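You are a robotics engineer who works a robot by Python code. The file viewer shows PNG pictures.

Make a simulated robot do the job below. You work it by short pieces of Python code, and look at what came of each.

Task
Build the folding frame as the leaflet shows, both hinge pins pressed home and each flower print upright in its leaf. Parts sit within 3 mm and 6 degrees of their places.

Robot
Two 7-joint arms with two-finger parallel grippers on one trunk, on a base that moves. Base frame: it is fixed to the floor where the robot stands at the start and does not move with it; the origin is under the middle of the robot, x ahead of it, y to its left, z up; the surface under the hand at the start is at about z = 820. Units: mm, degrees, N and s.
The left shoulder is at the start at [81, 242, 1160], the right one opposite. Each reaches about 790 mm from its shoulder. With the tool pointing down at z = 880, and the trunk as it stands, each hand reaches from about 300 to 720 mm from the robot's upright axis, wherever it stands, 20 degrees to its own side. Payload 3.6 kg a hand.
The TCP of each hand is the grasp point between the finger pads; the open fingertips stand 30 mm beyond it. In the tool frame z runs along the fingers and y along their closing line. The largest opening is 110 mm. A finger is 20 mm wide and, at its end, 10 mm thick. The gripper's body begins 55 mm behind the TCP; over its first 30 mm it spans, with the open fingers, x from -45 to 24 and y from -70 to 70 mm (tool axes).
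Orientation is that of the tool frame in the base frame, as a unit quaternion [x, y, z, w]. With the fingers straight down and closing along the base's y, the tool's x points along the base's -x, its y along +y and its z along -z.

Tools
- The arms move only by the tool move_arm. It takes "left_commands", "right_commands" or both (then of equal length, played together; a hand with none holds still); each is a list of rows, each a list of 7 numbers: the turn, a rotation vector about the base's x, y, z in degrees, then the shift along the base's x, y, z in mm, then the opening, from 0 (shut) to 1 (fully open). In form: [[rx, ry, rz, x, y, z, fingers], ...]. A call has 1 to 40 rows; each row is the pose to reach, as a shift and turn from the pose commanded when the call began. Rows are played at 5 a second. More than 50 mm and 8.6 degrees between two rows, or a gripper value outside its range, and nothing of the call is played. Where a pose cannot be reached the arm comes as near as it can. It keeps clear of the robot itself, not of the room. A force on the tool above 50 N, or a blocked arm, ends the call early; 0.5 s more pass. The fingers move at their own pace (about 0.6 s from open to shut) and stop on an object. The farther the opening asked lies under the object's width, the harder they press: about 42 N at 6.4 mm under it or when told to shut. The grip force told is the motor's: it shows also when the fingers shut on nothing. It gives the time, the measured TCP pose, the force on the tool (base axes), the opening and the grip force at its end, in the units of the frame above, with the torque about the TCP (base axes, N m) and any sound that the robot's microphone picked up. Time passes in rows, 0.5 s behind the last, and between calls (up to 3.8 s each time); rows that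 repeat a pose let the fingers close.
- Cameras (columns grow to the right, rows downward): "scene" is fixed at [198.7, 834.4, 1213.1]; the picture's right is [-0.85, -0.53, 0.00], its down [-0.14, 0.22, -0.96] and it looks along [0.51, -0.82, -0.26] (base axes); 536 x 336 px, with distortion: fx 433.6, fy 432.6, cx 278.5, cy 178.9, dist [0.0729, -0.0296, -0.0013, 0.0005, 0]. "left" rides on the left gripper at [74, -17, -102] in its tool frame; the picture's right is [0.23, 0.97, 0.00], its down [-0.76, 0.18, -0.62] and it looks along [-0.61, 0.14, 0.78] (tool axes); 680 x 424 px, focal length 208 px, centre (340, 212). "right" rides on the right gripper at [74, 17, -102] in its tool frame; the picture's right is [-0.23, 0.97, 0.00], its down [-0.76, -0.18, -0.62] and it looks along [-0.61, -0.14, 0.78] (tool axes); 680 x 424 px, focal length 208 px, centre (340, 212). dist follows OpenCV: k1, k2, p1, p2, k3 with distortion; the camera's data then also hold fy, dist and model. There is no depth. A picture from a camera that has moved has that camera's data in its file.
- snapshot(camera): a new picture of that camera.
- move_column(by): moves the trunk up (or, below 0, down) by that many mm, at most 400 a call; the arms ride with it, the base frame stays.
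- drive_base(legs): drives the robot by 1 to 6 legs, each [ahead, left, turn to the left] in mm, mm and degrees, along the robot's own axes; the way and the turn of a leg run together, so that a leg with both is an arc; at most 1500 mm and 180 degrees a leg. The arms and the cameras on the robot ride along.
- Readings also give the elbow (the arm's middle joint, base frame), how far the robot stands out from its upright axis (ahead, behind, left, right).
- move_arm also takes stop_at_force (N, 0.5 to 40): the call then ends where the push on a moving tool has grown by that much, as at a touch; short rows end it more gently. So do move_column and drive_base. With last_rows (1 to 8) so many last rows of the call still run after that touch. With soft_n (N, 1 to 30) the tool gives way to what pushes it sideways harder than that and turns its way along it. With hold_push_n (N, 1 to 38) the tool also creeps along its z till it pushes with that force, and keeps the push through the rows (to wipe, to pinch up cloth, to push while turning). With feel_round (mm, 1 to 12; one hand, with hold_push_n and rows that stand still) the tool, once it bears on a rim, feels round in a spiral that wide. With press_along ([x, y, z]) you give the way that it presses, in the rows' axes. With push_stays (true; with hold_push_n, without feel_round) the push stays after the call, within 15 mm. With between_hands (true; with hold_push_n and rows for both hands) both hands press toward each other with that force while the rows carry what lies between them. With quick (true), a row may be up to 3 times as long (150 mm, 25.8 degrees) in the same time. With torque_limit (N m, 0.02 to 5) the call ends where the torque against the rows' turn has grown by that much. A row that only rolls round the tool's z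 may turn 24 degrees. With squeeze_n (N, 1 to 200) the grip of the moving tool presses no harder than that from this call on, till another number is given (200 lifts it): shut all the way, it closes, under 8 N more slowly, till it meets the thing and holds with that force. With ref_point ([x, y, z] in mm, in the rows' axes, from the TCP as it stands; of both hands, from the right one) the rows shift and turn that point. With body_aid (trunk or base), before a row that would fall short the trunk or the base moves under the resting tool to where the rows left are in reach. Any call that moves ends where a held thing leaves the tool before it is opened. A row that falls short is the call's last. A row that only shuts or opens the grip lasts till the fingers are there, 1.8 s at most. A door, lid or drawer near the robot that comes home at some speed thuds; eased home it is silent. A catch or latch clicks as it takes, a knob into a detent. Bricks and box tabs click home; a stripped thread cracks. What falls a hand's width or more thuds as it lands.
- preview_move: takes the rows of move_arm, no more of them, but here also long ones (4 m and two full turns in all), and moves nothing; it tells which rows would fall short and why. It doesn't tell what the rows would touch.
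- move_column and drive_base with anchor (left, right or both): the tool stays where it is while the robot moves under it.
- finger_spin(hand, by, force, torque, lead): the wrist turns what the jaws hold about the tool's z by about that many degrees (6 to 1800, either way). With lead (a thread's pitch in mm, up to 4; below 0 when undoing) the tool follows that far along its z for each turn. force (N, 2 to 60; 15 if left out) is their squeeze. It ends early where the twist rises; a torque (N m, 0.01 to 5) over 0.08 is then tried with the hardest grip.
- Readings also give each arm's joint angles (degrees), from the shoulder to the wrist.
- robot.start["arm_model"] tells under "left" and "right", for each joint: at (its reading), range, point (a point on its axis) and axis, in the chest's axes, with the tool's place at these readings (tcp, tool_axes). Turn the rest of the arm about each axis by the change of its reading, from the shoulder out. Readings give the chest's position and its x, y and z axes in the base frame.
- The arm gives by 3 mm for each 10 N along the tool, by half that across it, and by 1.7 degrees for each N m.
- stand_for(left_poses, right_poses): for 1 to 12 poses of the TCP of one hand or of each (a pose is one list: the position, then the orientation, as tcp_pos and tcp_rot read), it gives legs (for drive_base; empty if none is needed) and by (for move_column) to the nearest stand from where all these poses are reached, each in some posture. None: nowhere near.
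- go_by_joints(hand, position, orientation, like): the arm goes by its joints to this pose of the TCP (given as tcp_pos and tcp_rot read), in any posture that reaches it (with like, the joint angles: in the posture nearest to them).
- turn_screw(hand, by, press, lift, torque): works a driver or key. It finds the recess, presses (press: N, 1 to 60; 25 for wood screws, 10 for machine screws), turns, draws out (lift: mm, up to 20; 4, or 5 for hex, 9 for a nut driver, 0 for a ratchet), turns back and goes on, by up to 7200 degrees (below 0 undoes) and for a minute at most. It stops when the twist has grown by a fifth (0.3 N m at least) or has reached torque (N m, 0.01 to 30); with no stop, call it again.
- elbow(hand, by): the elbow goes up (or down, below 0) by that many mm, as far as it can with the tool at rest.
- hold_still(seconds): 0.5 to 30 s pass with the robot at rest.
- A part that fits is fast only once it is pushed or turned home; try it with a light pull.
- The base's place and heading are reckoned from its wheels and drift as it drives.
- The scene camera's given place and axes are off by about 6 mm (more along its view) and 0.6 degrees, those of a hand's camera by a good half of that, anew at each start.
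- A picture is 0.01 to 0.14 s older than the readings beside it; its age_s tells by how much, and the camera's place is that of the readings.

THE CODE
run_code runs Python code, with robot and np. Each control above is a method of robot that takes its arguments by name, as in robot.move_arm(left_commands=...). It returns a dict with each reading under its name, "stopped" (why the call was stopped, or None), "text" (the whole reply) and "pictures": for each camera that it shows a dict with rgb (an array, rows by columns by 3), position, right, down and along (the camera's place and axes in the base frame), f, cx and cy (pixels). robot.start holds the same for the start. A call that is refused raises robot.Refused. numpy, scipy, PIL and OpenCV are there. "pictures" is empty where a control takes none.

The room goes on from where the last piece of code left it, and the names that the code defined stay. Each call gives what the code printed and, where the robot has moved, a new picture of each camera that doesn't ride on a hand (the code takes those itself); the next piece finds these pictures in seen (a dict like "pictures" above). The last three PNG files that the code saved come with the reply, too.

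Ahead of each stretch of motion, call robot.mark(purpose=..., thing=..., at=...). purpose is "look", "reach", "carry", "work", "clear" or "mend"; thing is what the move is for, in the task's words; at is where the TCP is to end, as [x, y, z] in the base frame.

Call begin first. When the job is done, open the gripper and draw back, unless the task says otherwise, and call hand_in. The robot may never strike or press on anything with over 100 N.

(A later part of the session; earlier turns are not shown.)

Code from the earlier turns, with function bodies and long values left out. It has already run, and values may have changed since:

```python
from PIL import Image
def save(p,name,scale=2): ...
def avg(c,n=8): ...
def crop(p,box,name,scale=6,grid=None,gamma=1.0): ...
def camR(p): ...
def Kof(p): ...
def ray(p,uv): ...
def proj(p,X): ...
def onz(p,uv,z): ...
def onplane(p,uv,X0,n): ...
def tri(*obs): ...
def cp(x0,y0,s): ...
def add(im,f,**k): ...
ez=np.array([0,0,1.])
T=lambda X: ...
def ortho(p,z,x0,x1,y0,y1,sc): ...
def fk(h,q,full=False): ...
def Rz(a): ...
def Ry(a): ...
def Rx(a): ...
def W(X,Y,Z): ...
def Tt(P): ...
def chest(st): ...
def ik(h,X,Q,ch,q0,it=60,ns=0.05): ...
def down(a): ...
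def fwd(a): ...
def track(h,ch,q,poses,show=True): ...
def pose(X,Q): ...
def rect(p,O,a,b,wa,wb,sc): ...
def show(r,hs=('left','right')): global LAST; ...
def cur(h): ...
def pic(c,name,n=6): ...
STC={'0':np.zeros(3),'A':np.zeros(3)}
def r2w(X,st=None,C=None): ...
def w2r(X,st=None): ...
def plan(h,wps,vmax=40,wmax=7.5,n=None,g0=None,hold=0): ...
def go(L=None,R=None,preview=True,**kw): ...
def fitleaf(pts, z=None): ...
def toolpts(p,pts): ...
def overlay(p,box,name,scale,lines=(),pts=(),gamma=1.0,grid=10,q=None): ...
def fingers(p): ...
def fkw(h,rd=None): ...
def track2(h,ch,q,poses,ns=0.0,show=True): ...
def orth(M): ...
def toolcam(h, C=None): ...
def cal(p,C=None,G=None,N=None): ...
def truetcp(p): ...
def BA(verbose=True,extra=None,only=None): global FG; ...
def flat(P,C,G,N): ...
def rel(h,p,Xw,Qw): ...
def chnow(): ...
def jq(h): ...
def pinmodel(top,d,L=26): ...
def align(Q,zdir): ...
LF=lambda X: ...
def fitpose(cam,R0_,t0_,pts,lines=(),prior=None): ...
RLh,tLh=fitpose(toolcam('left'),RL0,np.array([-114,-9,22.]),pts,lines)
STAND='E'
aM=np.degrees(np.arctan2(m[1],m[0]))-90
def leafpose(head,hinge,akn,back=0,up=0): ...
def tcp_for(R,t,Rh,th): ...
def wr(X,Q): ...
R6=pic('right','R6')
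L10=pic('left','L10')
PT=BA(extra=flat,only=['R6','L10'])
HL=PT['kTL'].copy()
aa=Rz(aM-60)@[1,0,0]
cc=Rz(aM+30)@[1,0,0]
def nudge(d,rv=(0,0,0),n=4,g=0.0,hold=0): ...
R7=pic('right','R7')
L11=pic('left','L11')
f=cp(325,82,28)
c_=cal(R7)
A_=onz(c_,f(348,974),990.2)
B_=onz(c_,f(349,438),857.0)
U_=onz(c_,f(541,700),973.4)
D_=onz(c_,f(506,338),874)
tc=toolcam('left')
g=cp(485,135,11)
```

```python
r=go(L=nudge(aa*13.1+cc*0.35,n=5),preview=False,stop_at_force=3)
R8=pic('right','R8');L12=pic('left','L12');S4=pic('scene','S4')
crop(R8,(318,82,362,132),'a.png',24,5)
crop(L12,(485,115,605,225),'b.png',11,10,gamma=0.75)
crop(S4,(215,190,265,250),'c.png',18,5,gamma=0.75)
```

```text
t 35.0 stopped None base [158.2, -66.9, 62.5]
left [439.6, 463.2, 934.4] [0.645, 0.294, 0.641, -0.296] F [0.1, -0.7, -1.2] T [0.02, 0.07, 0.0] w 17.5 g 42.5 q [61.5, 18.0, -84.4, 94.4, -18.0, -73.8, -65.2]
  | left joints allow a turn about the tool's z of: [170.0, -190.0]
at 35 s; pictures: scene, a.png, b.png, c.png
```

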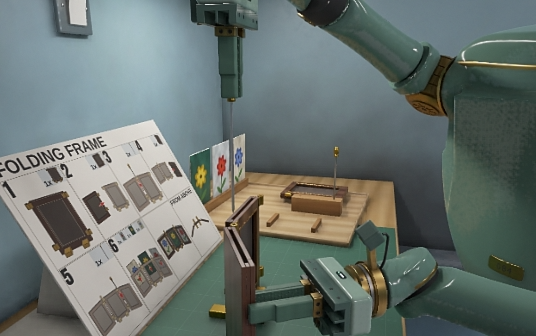

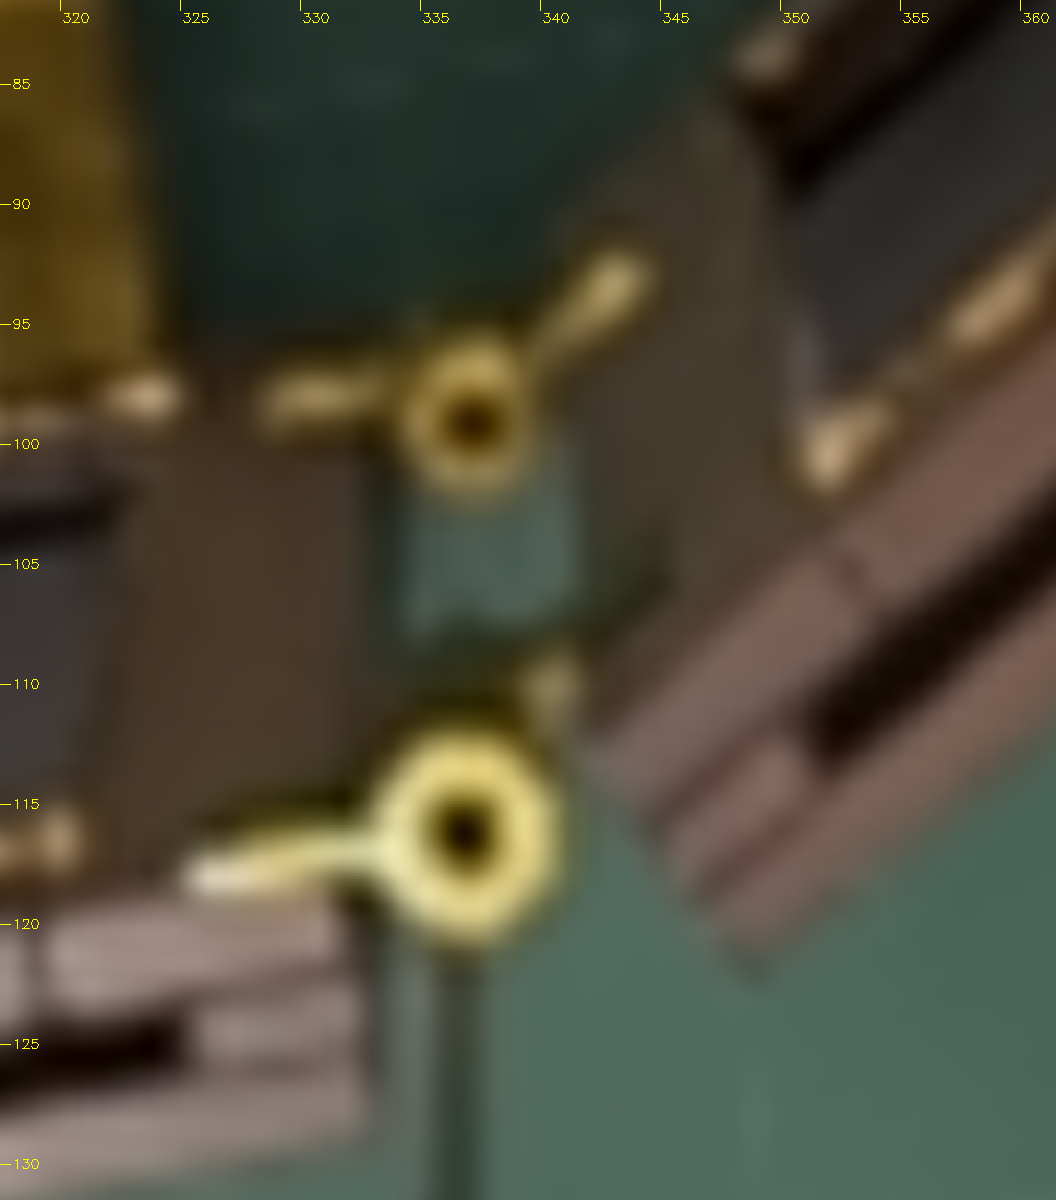

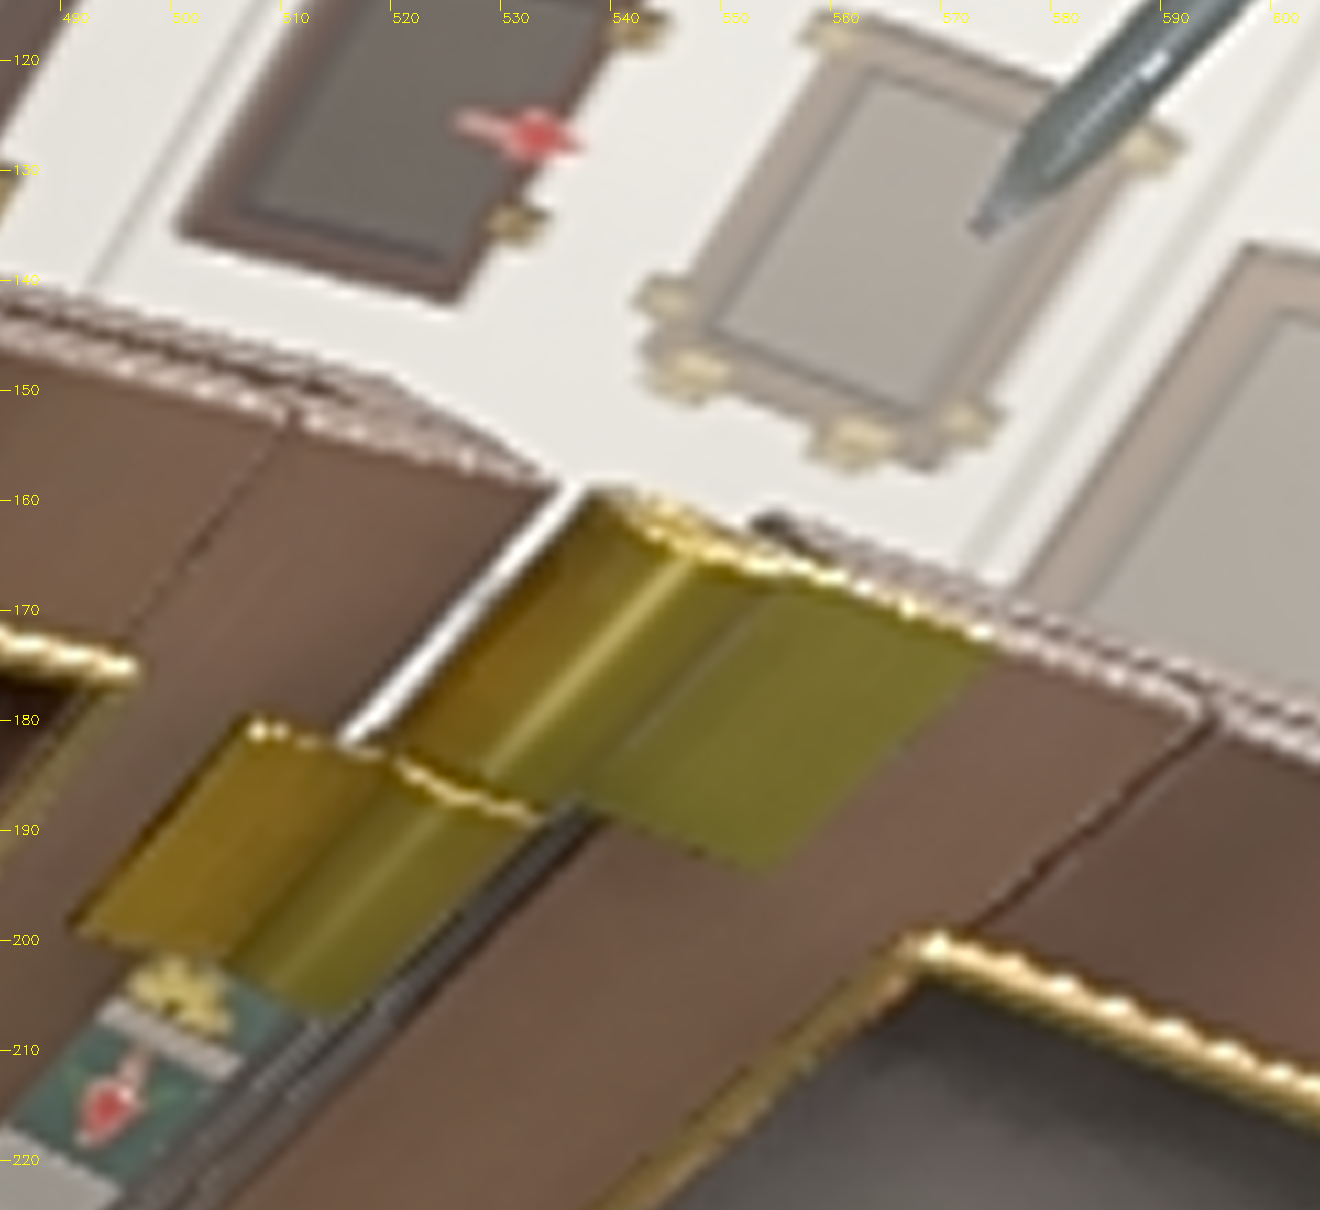

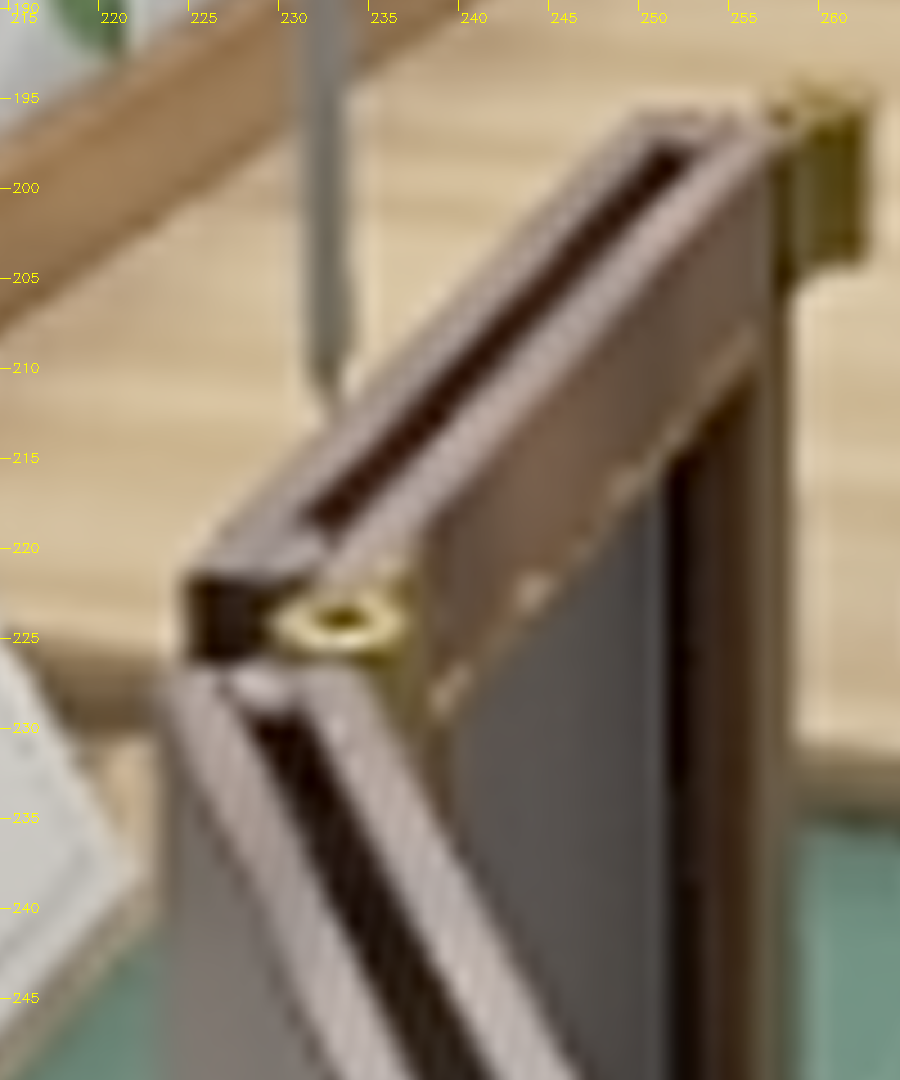

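```python
f=cp(318,82,24);c_=cal(R8)
A_=onz(c_,f(465,832),990.2);D_=onz(c_,f(472,420),873.5);print('lower wing hole',(D_-A_)@aa,(D_-A_)@cc)
def reltri(obs,ref):
    """obs: (camera, uv of target, uv of ref); each picture is shifted so that ref projects exactly"""
    return tri(*[(c,uv-(ur-proj(c,ref)[0])) for c,uv,ur in obs])
g=cp(485,115,11);h_=cp(215,190,18)
o=[(cal(R8),np.array([336.5,120.4]),f(465,832)),(cal(L12),g(977,234),g(665,526)),(cal(S4),h_(331,408),h_(341,617))]
X,e=reltri(o,HL);print(X-HL,e)
X,e=reltri(o[1:],HL);print(X-HL,e)
X,e=reltri(o[:2],HL);print(X-HL,e)
# pin's lean, seen by the scene and the left camera
crop(S4,(215,90,255,230),'a.png',9,5,gamma=0.75)
overlay(L12,(520,20,680,200),'b.png',7,[[HL+[0,0,-30],HL+[0,0,200]]])
overlay(S4,(215,90,255,230),'c.png',9,[[HL+[0,0,-30],HL+[0,0,200]]])
```

```text
lower wing hole -0.30531617424006696 0.23535639820005744
[ 1.01 -0.79 17.05] [array([-0.3, -0.1]), array([-1.6,  0.1]), array([ 0.1, -0.2])]
[ 1.32 -1.19 16.95] [array([-0.9,  0.5]), array([ 0.1, -0.3])]
[ 0.91 -0.86 17.35] [array([-0.4, -0.1]), array([-1. , -0.4])]
at 35 s; pictures: a.png, b.png, c.png
```

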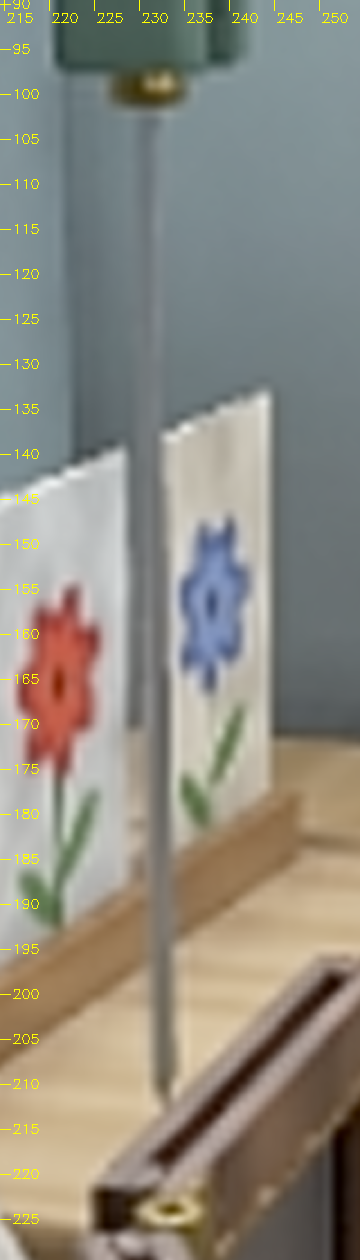

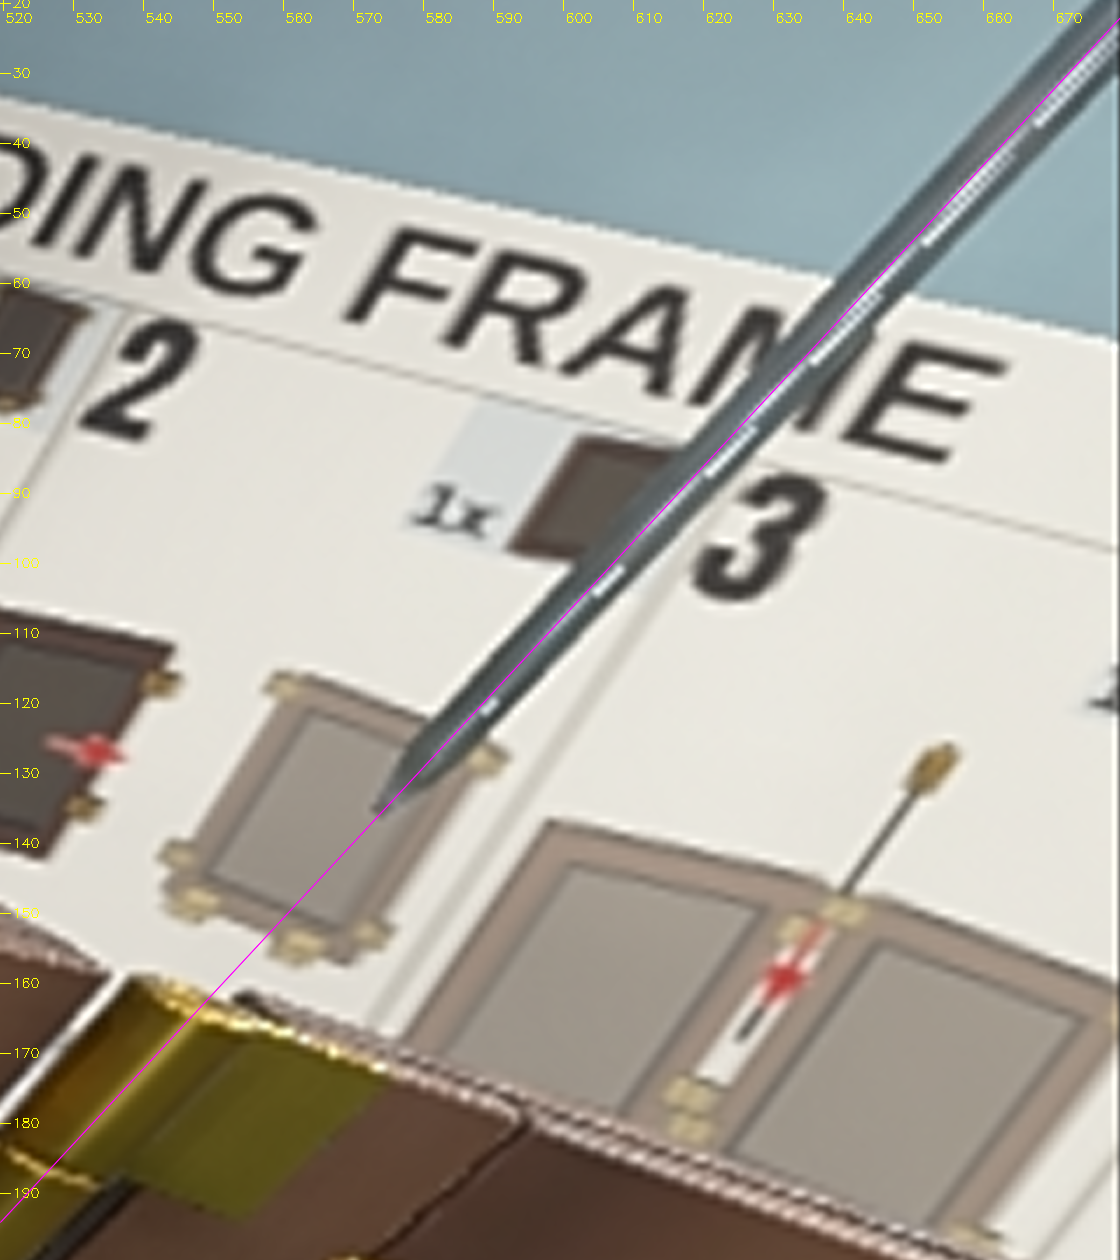

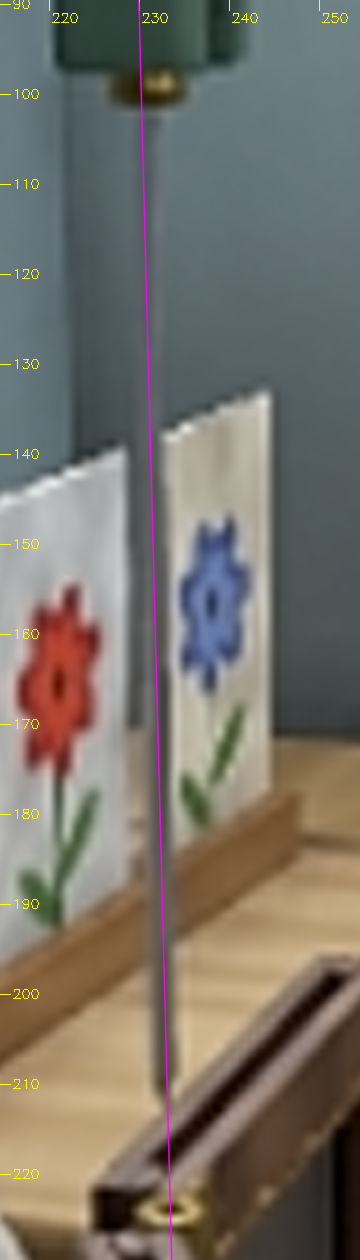

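```python
robot.mark(purpose='carry',thing='hinge pin',at=list(cur('right')[0]-ez*170))
r=go(R=nudge([0.8,0.9,-14.5],[0,0.55,0],n=4),preview=False)
R9=pic('right','R9');L13=pic('left','L13');S5=pic('scene','S5')
crop(R9,(318,88,362,138),'a.png',20,5)
crop(L13,(505,115,605,200),'b.png',12,10,gamma=0.75)
overlay(S5,(215,100,255,235),'c.png',9,[[HL+[0,0,-30],HL+[0,0,200]]])
```

```text
t 36.1 stopped None base [158.2, -66.9, 62.5]
right [546.7, 396.1, 1179.9] [-0.199, 0.98, -0.001, -0.004] F [-0.3, 0.1, 0.5] T [-0.06, 0.01, 0.0] w 11.3 g 42.3 q [130.0, 12.9, -108.1, 53.2, -102.8, 123.6, -145.4]
  | right joints allow a turn about the tool's z of: [340.0, -20.0]
at 36 s; pictures: scene, a.png, b.png, c.png
```

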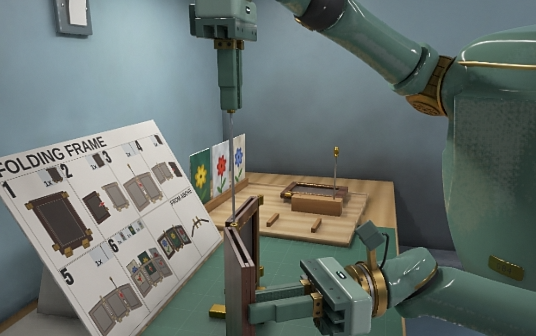

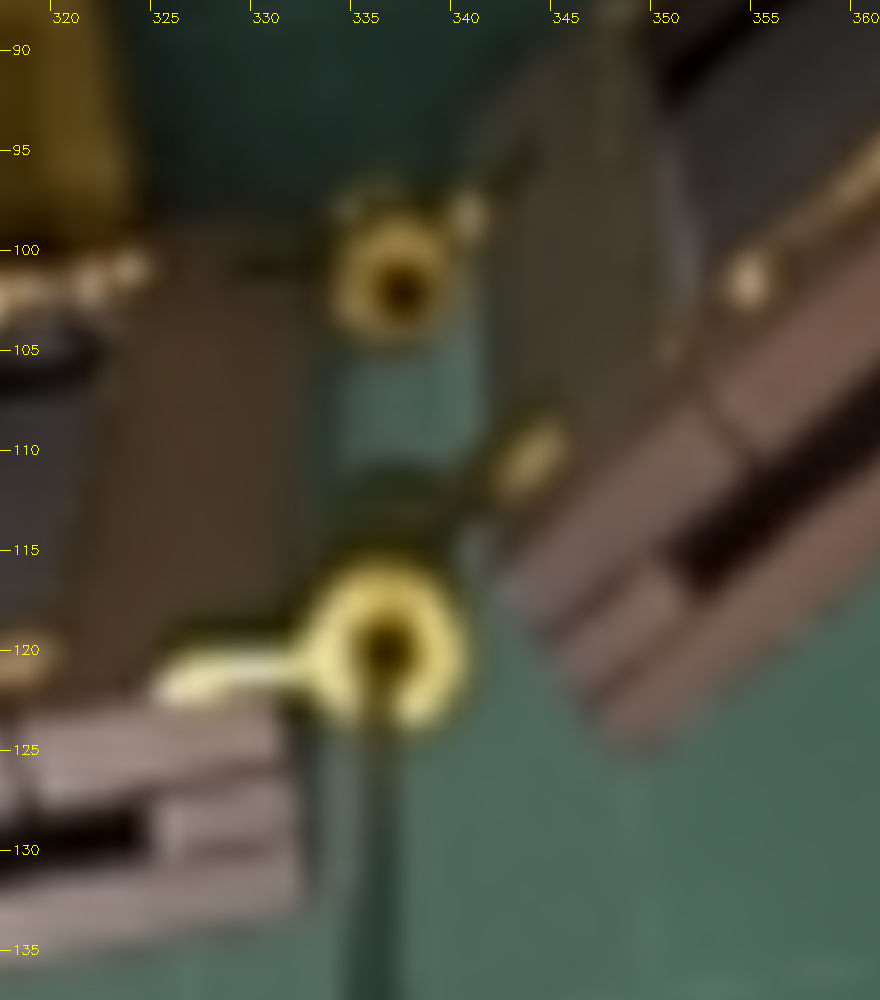

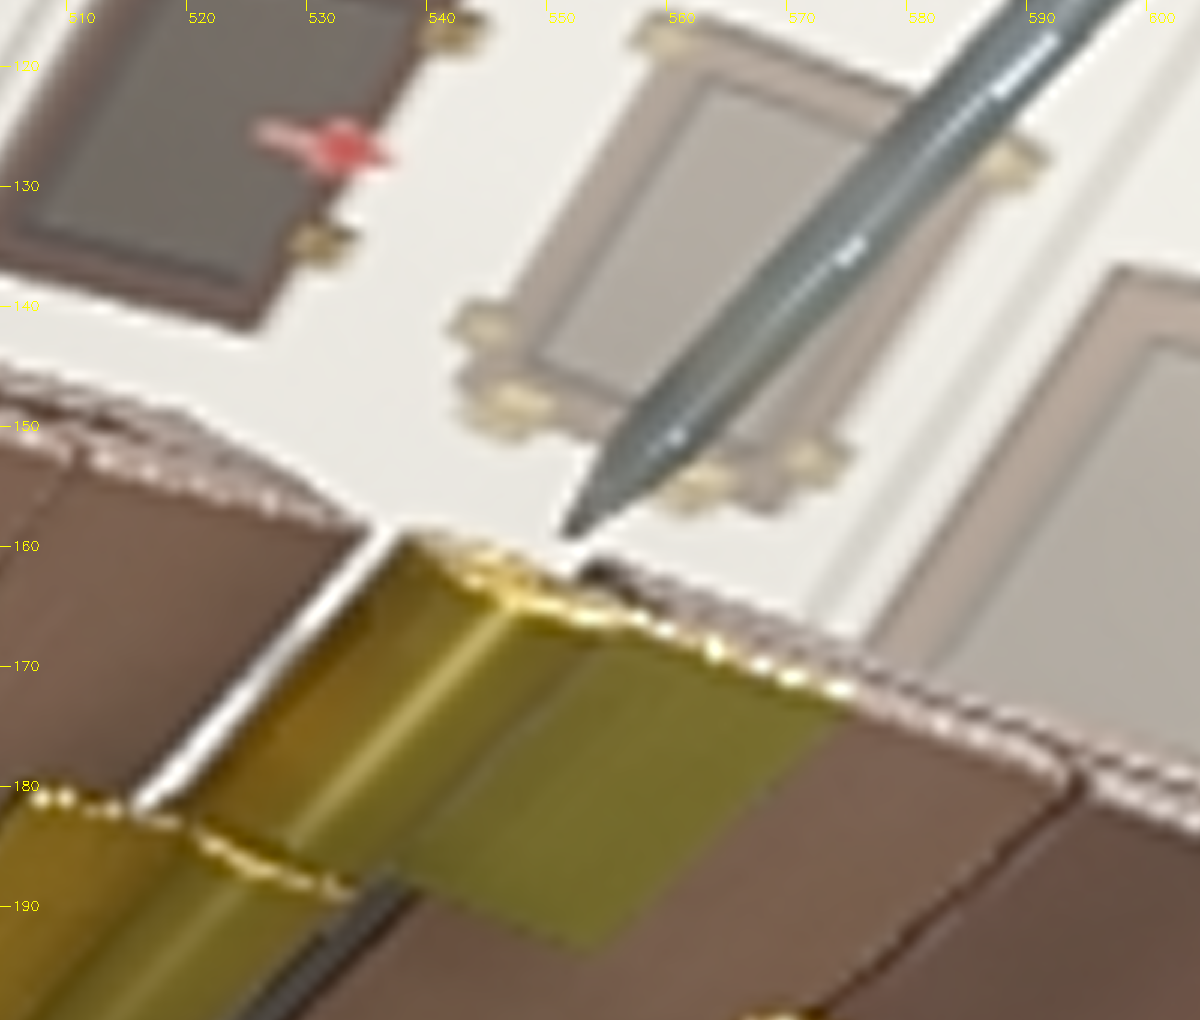

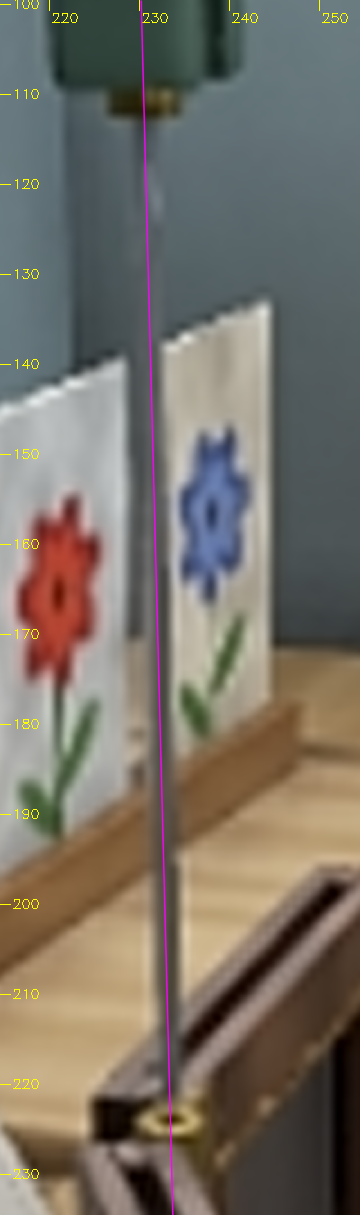

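```python
robot.mark(purpose='work',thing='hinge pin',at=list(cur('right')[0]-ez*155))
rows=[[0,0,0,0,0.4,-z,0] for z in (2,5,9,14,19,24,29,34,39,44,49,54,59,64,69,74,79,84,89,94,99,104,109,113,115)]
r=go(R=rows,stop_at_force=5);print(r['left_force'],r['left_tcp_pos'])
R10=pic('right','R10');L14=pic('left','L14')
crop(R10,(305,100,370,200),'a.png',12,5)
crop(L14,(410,130,605,300),'b.png',7,10,gamma=0.75)
```

```text
t 40.3 stopped stopped in row 18 (right hand): the force on the tool changed by as much as was asked; the commanded pose now lies on the row's line, as far along as the tool got base [158.2, -66.9, 62.5]
right [545.8, 397.2, 1103.3] [-0.199, 0.98, -0.002, -0.004] F [-0.3, -0.4, -2.6] T [-0.03, -0.01, 0.02] w 11.3 g 42.1 q [122.3, 17.8, -105.4, 64.3, -103.8, 112.8, -133.4]
  | right joints allow a turn about the tool's z of: [330.0, -40.0]
  | stopped in row 18 (right hand): the force on the tool changed by as much as was asked; the commanded pose now lies on the row's line, as far along as the tool got
[0.0, -0.2, -1.6] [439.6, 463.1, 934.5]
at 40 s; pictures: scene, a.png, b.png
```

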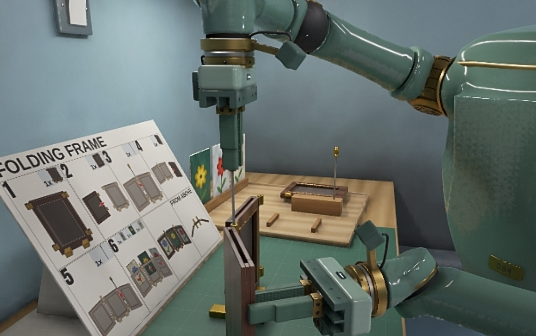

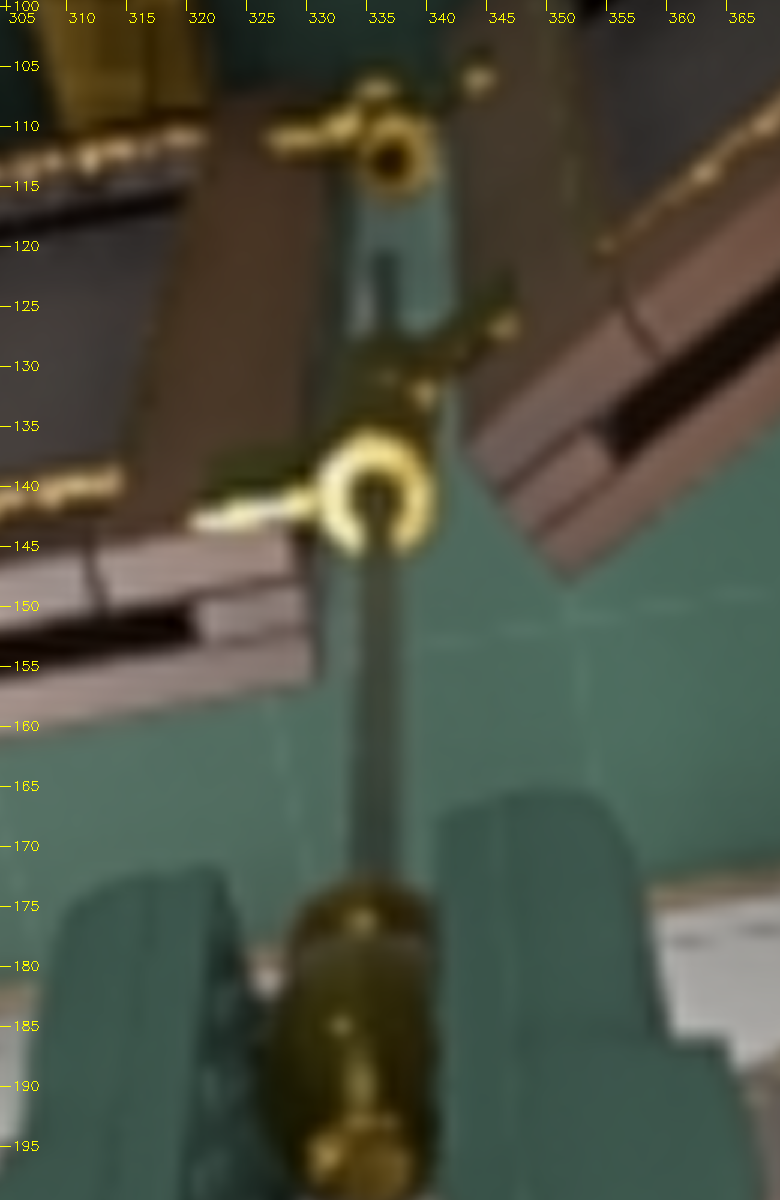

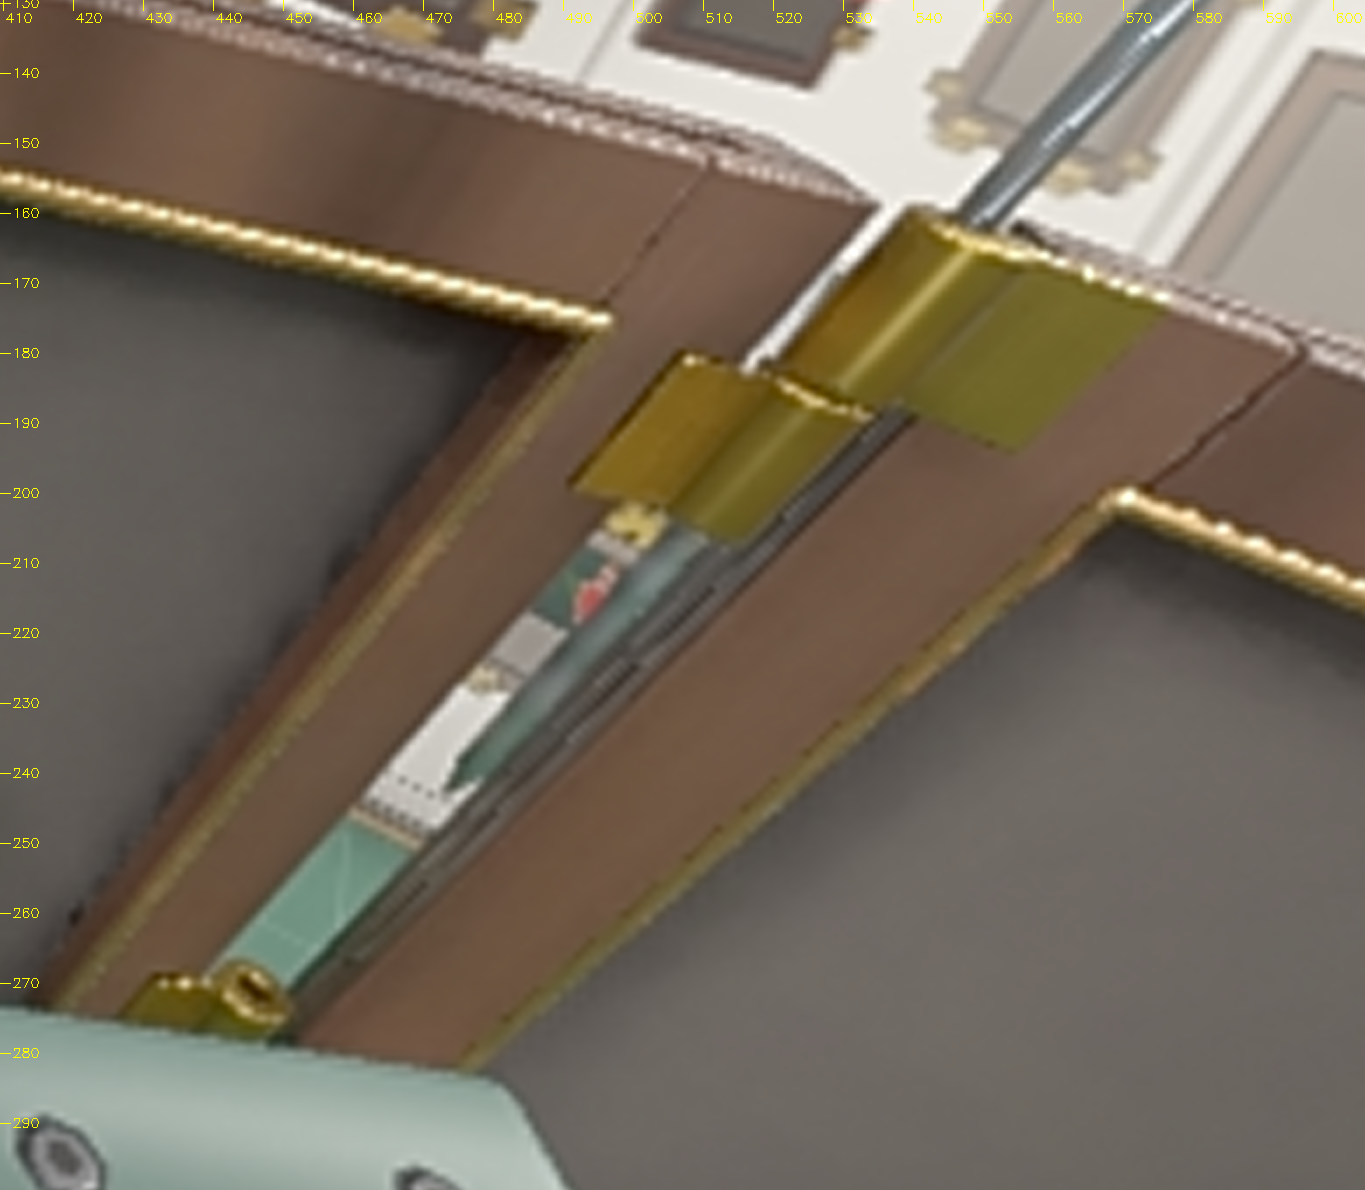

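```python
f=cp(305,100,12);g=cp(410,130,7);c_=cal(R10)
top=onz(c_,f(375,495),990.2);low=onz(c_,f(390,158),873.5)
X,e=reltri([(c_,np.array([336.5,120.3]),f(390,158)),(cal(L14),g(448,792),g(252,988))],low)
print('top',top,'low',low,'tip',X,e,'tip-low',X-low)
print('tip by z',onz(c_,[336.5,120.3],916.0))
r=robot.snapshot(camera='scene')
S6=pic('scene','S6');a=crop(S5,(195,180,290,336),None,7);b=crop(S6,(195,180,290,336),None,7)
Image.fromarray(np.hstack([b,np.clip(128+2*(b.astype(int)-a),0,255).astype(np.uint8)])).save('a.png')
```

```text
top [547.87 391.29 990.2 ] low [547.31 391.83 873.5 ] tip [547.09 391.   915.56] [array([-0.2, -0.1]), array([-0.4, -0.3])] tip-low [-0.23 -0.83 42.06]
tip by z [546.99 391.31 916.  ]
at 40 s; pictures: a.png
```

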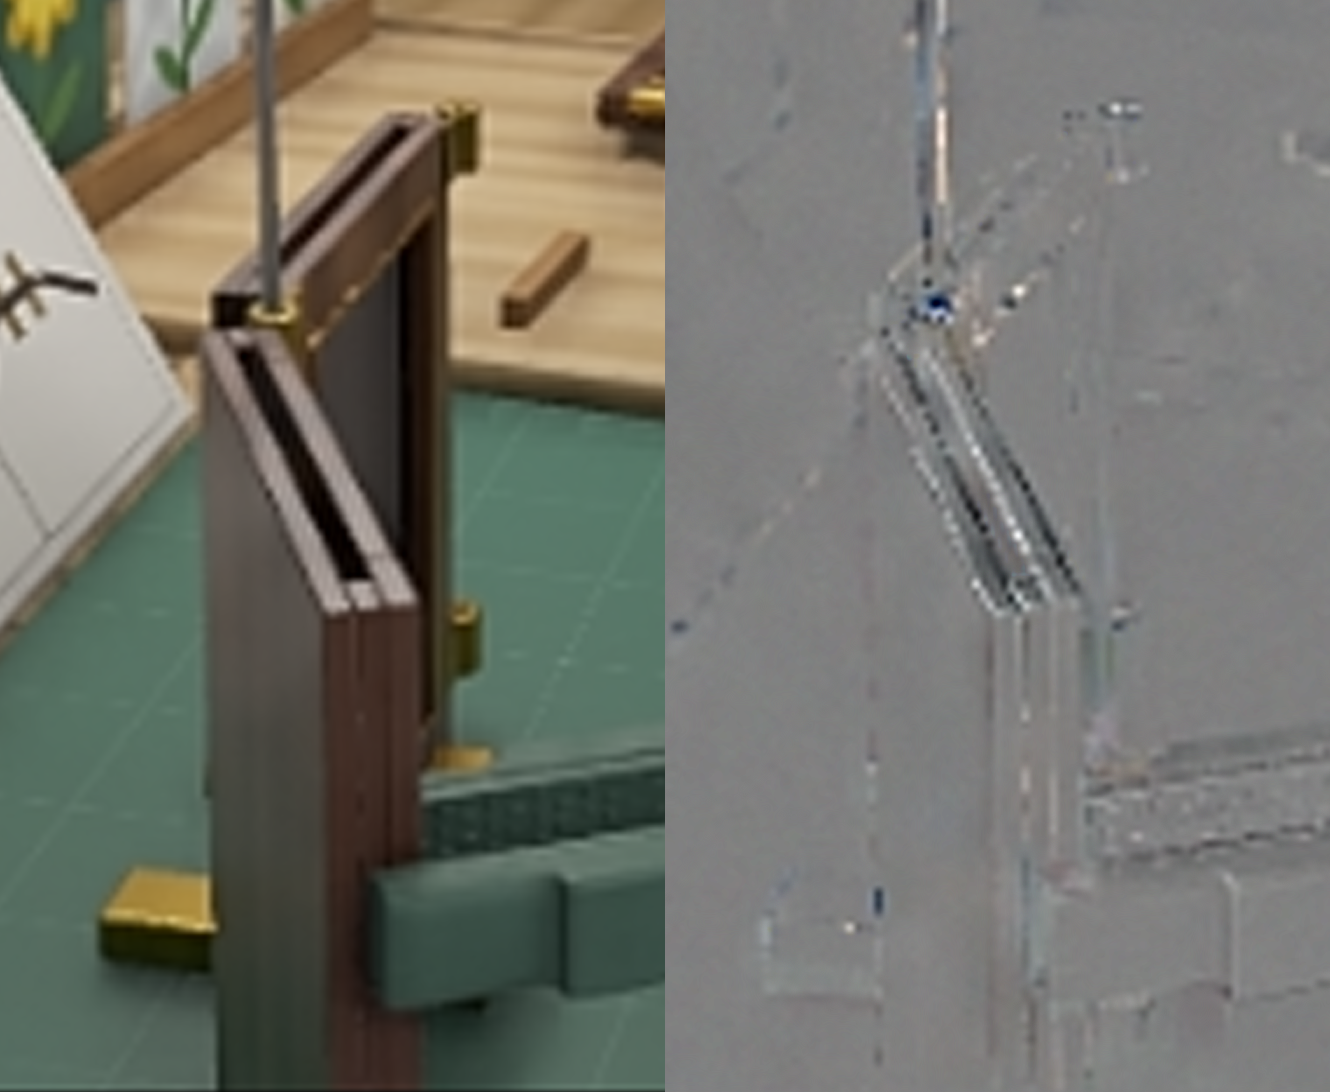

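```python
rows=[[0,0,0,0.2,0.3,-z,0] for z in (3,8,13,18,23,28,33,38,42,46,50,54,58,62,66,70,73,76,78,80,82)]
r=go(R=rows,stop_at_force=13);print(r['left_force'],r['left_tcp_pos'])
R11=pic('right','R11');L15=pic('left','L15')
crop(R11,(295,110,380,220),'a.png',10,5)
crop(L15,(410,100,635,300),'b.png',6,10,gamma=0.75)
```

```text
t 44.8 stopped None base [158.2, -66.9, 62.5]
right [544.8, 397.0, 1025.7] [-0.198, 0.98, 0.002, -0.005] F [1.2, -1.7, 6.5] T [-0.12, -0.1, -0.02] w 11.3 g 41.9 q [114.2, 20.2, -104.8, 69.7, -105.7, 103.4, -125.5]
  | right joints allow a turn about the tool's z of: [320.0, -40.0]
  | heard: snap
[-0.2, 0.5, -0.5] [439.4, 462.7, 934.8]
at 45 s; pictures: scene, a.png, b.png
```

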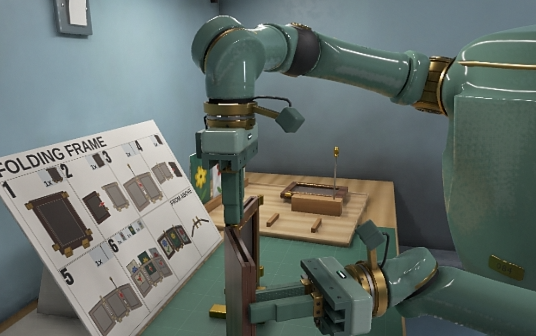

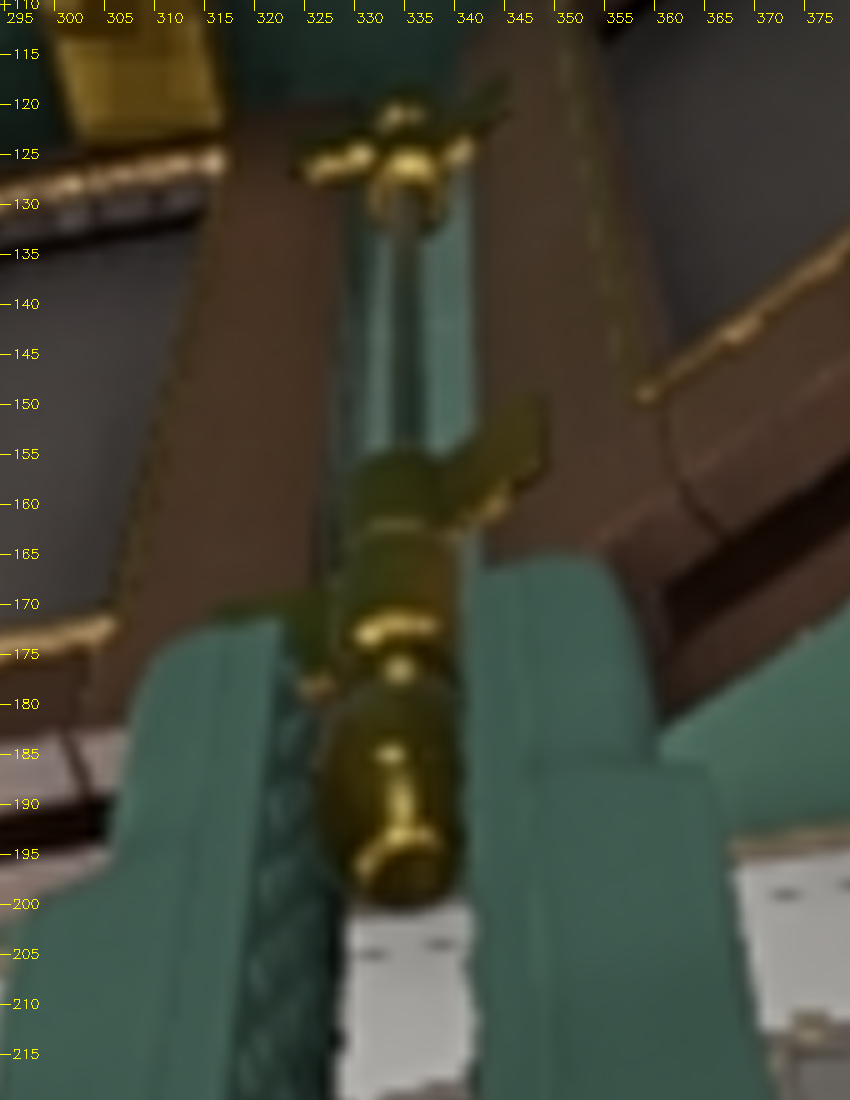

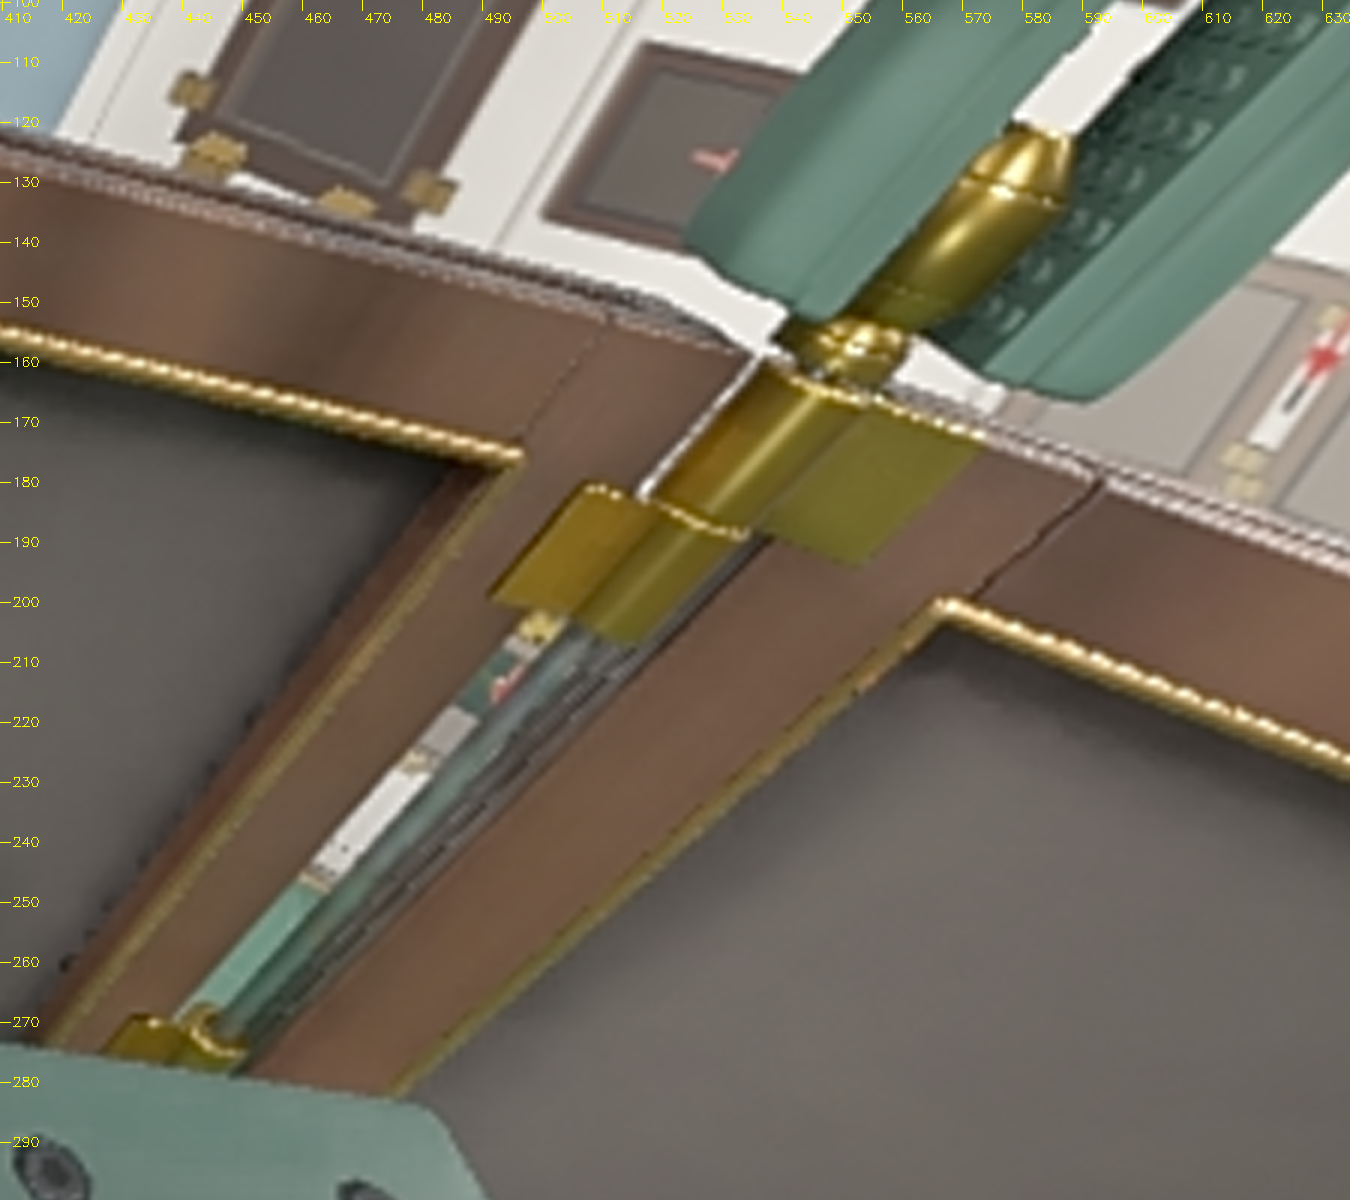

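```python
crop(L15,(525,135,575,180),'a.png',24,5,gamma=0.8)
S7=pic('scene','S7');crop(S7,(215,200,255,245),'b.png',22,5,gamma=0.75)
```

```text
at 45 s; pictures: a.png, b.png
```

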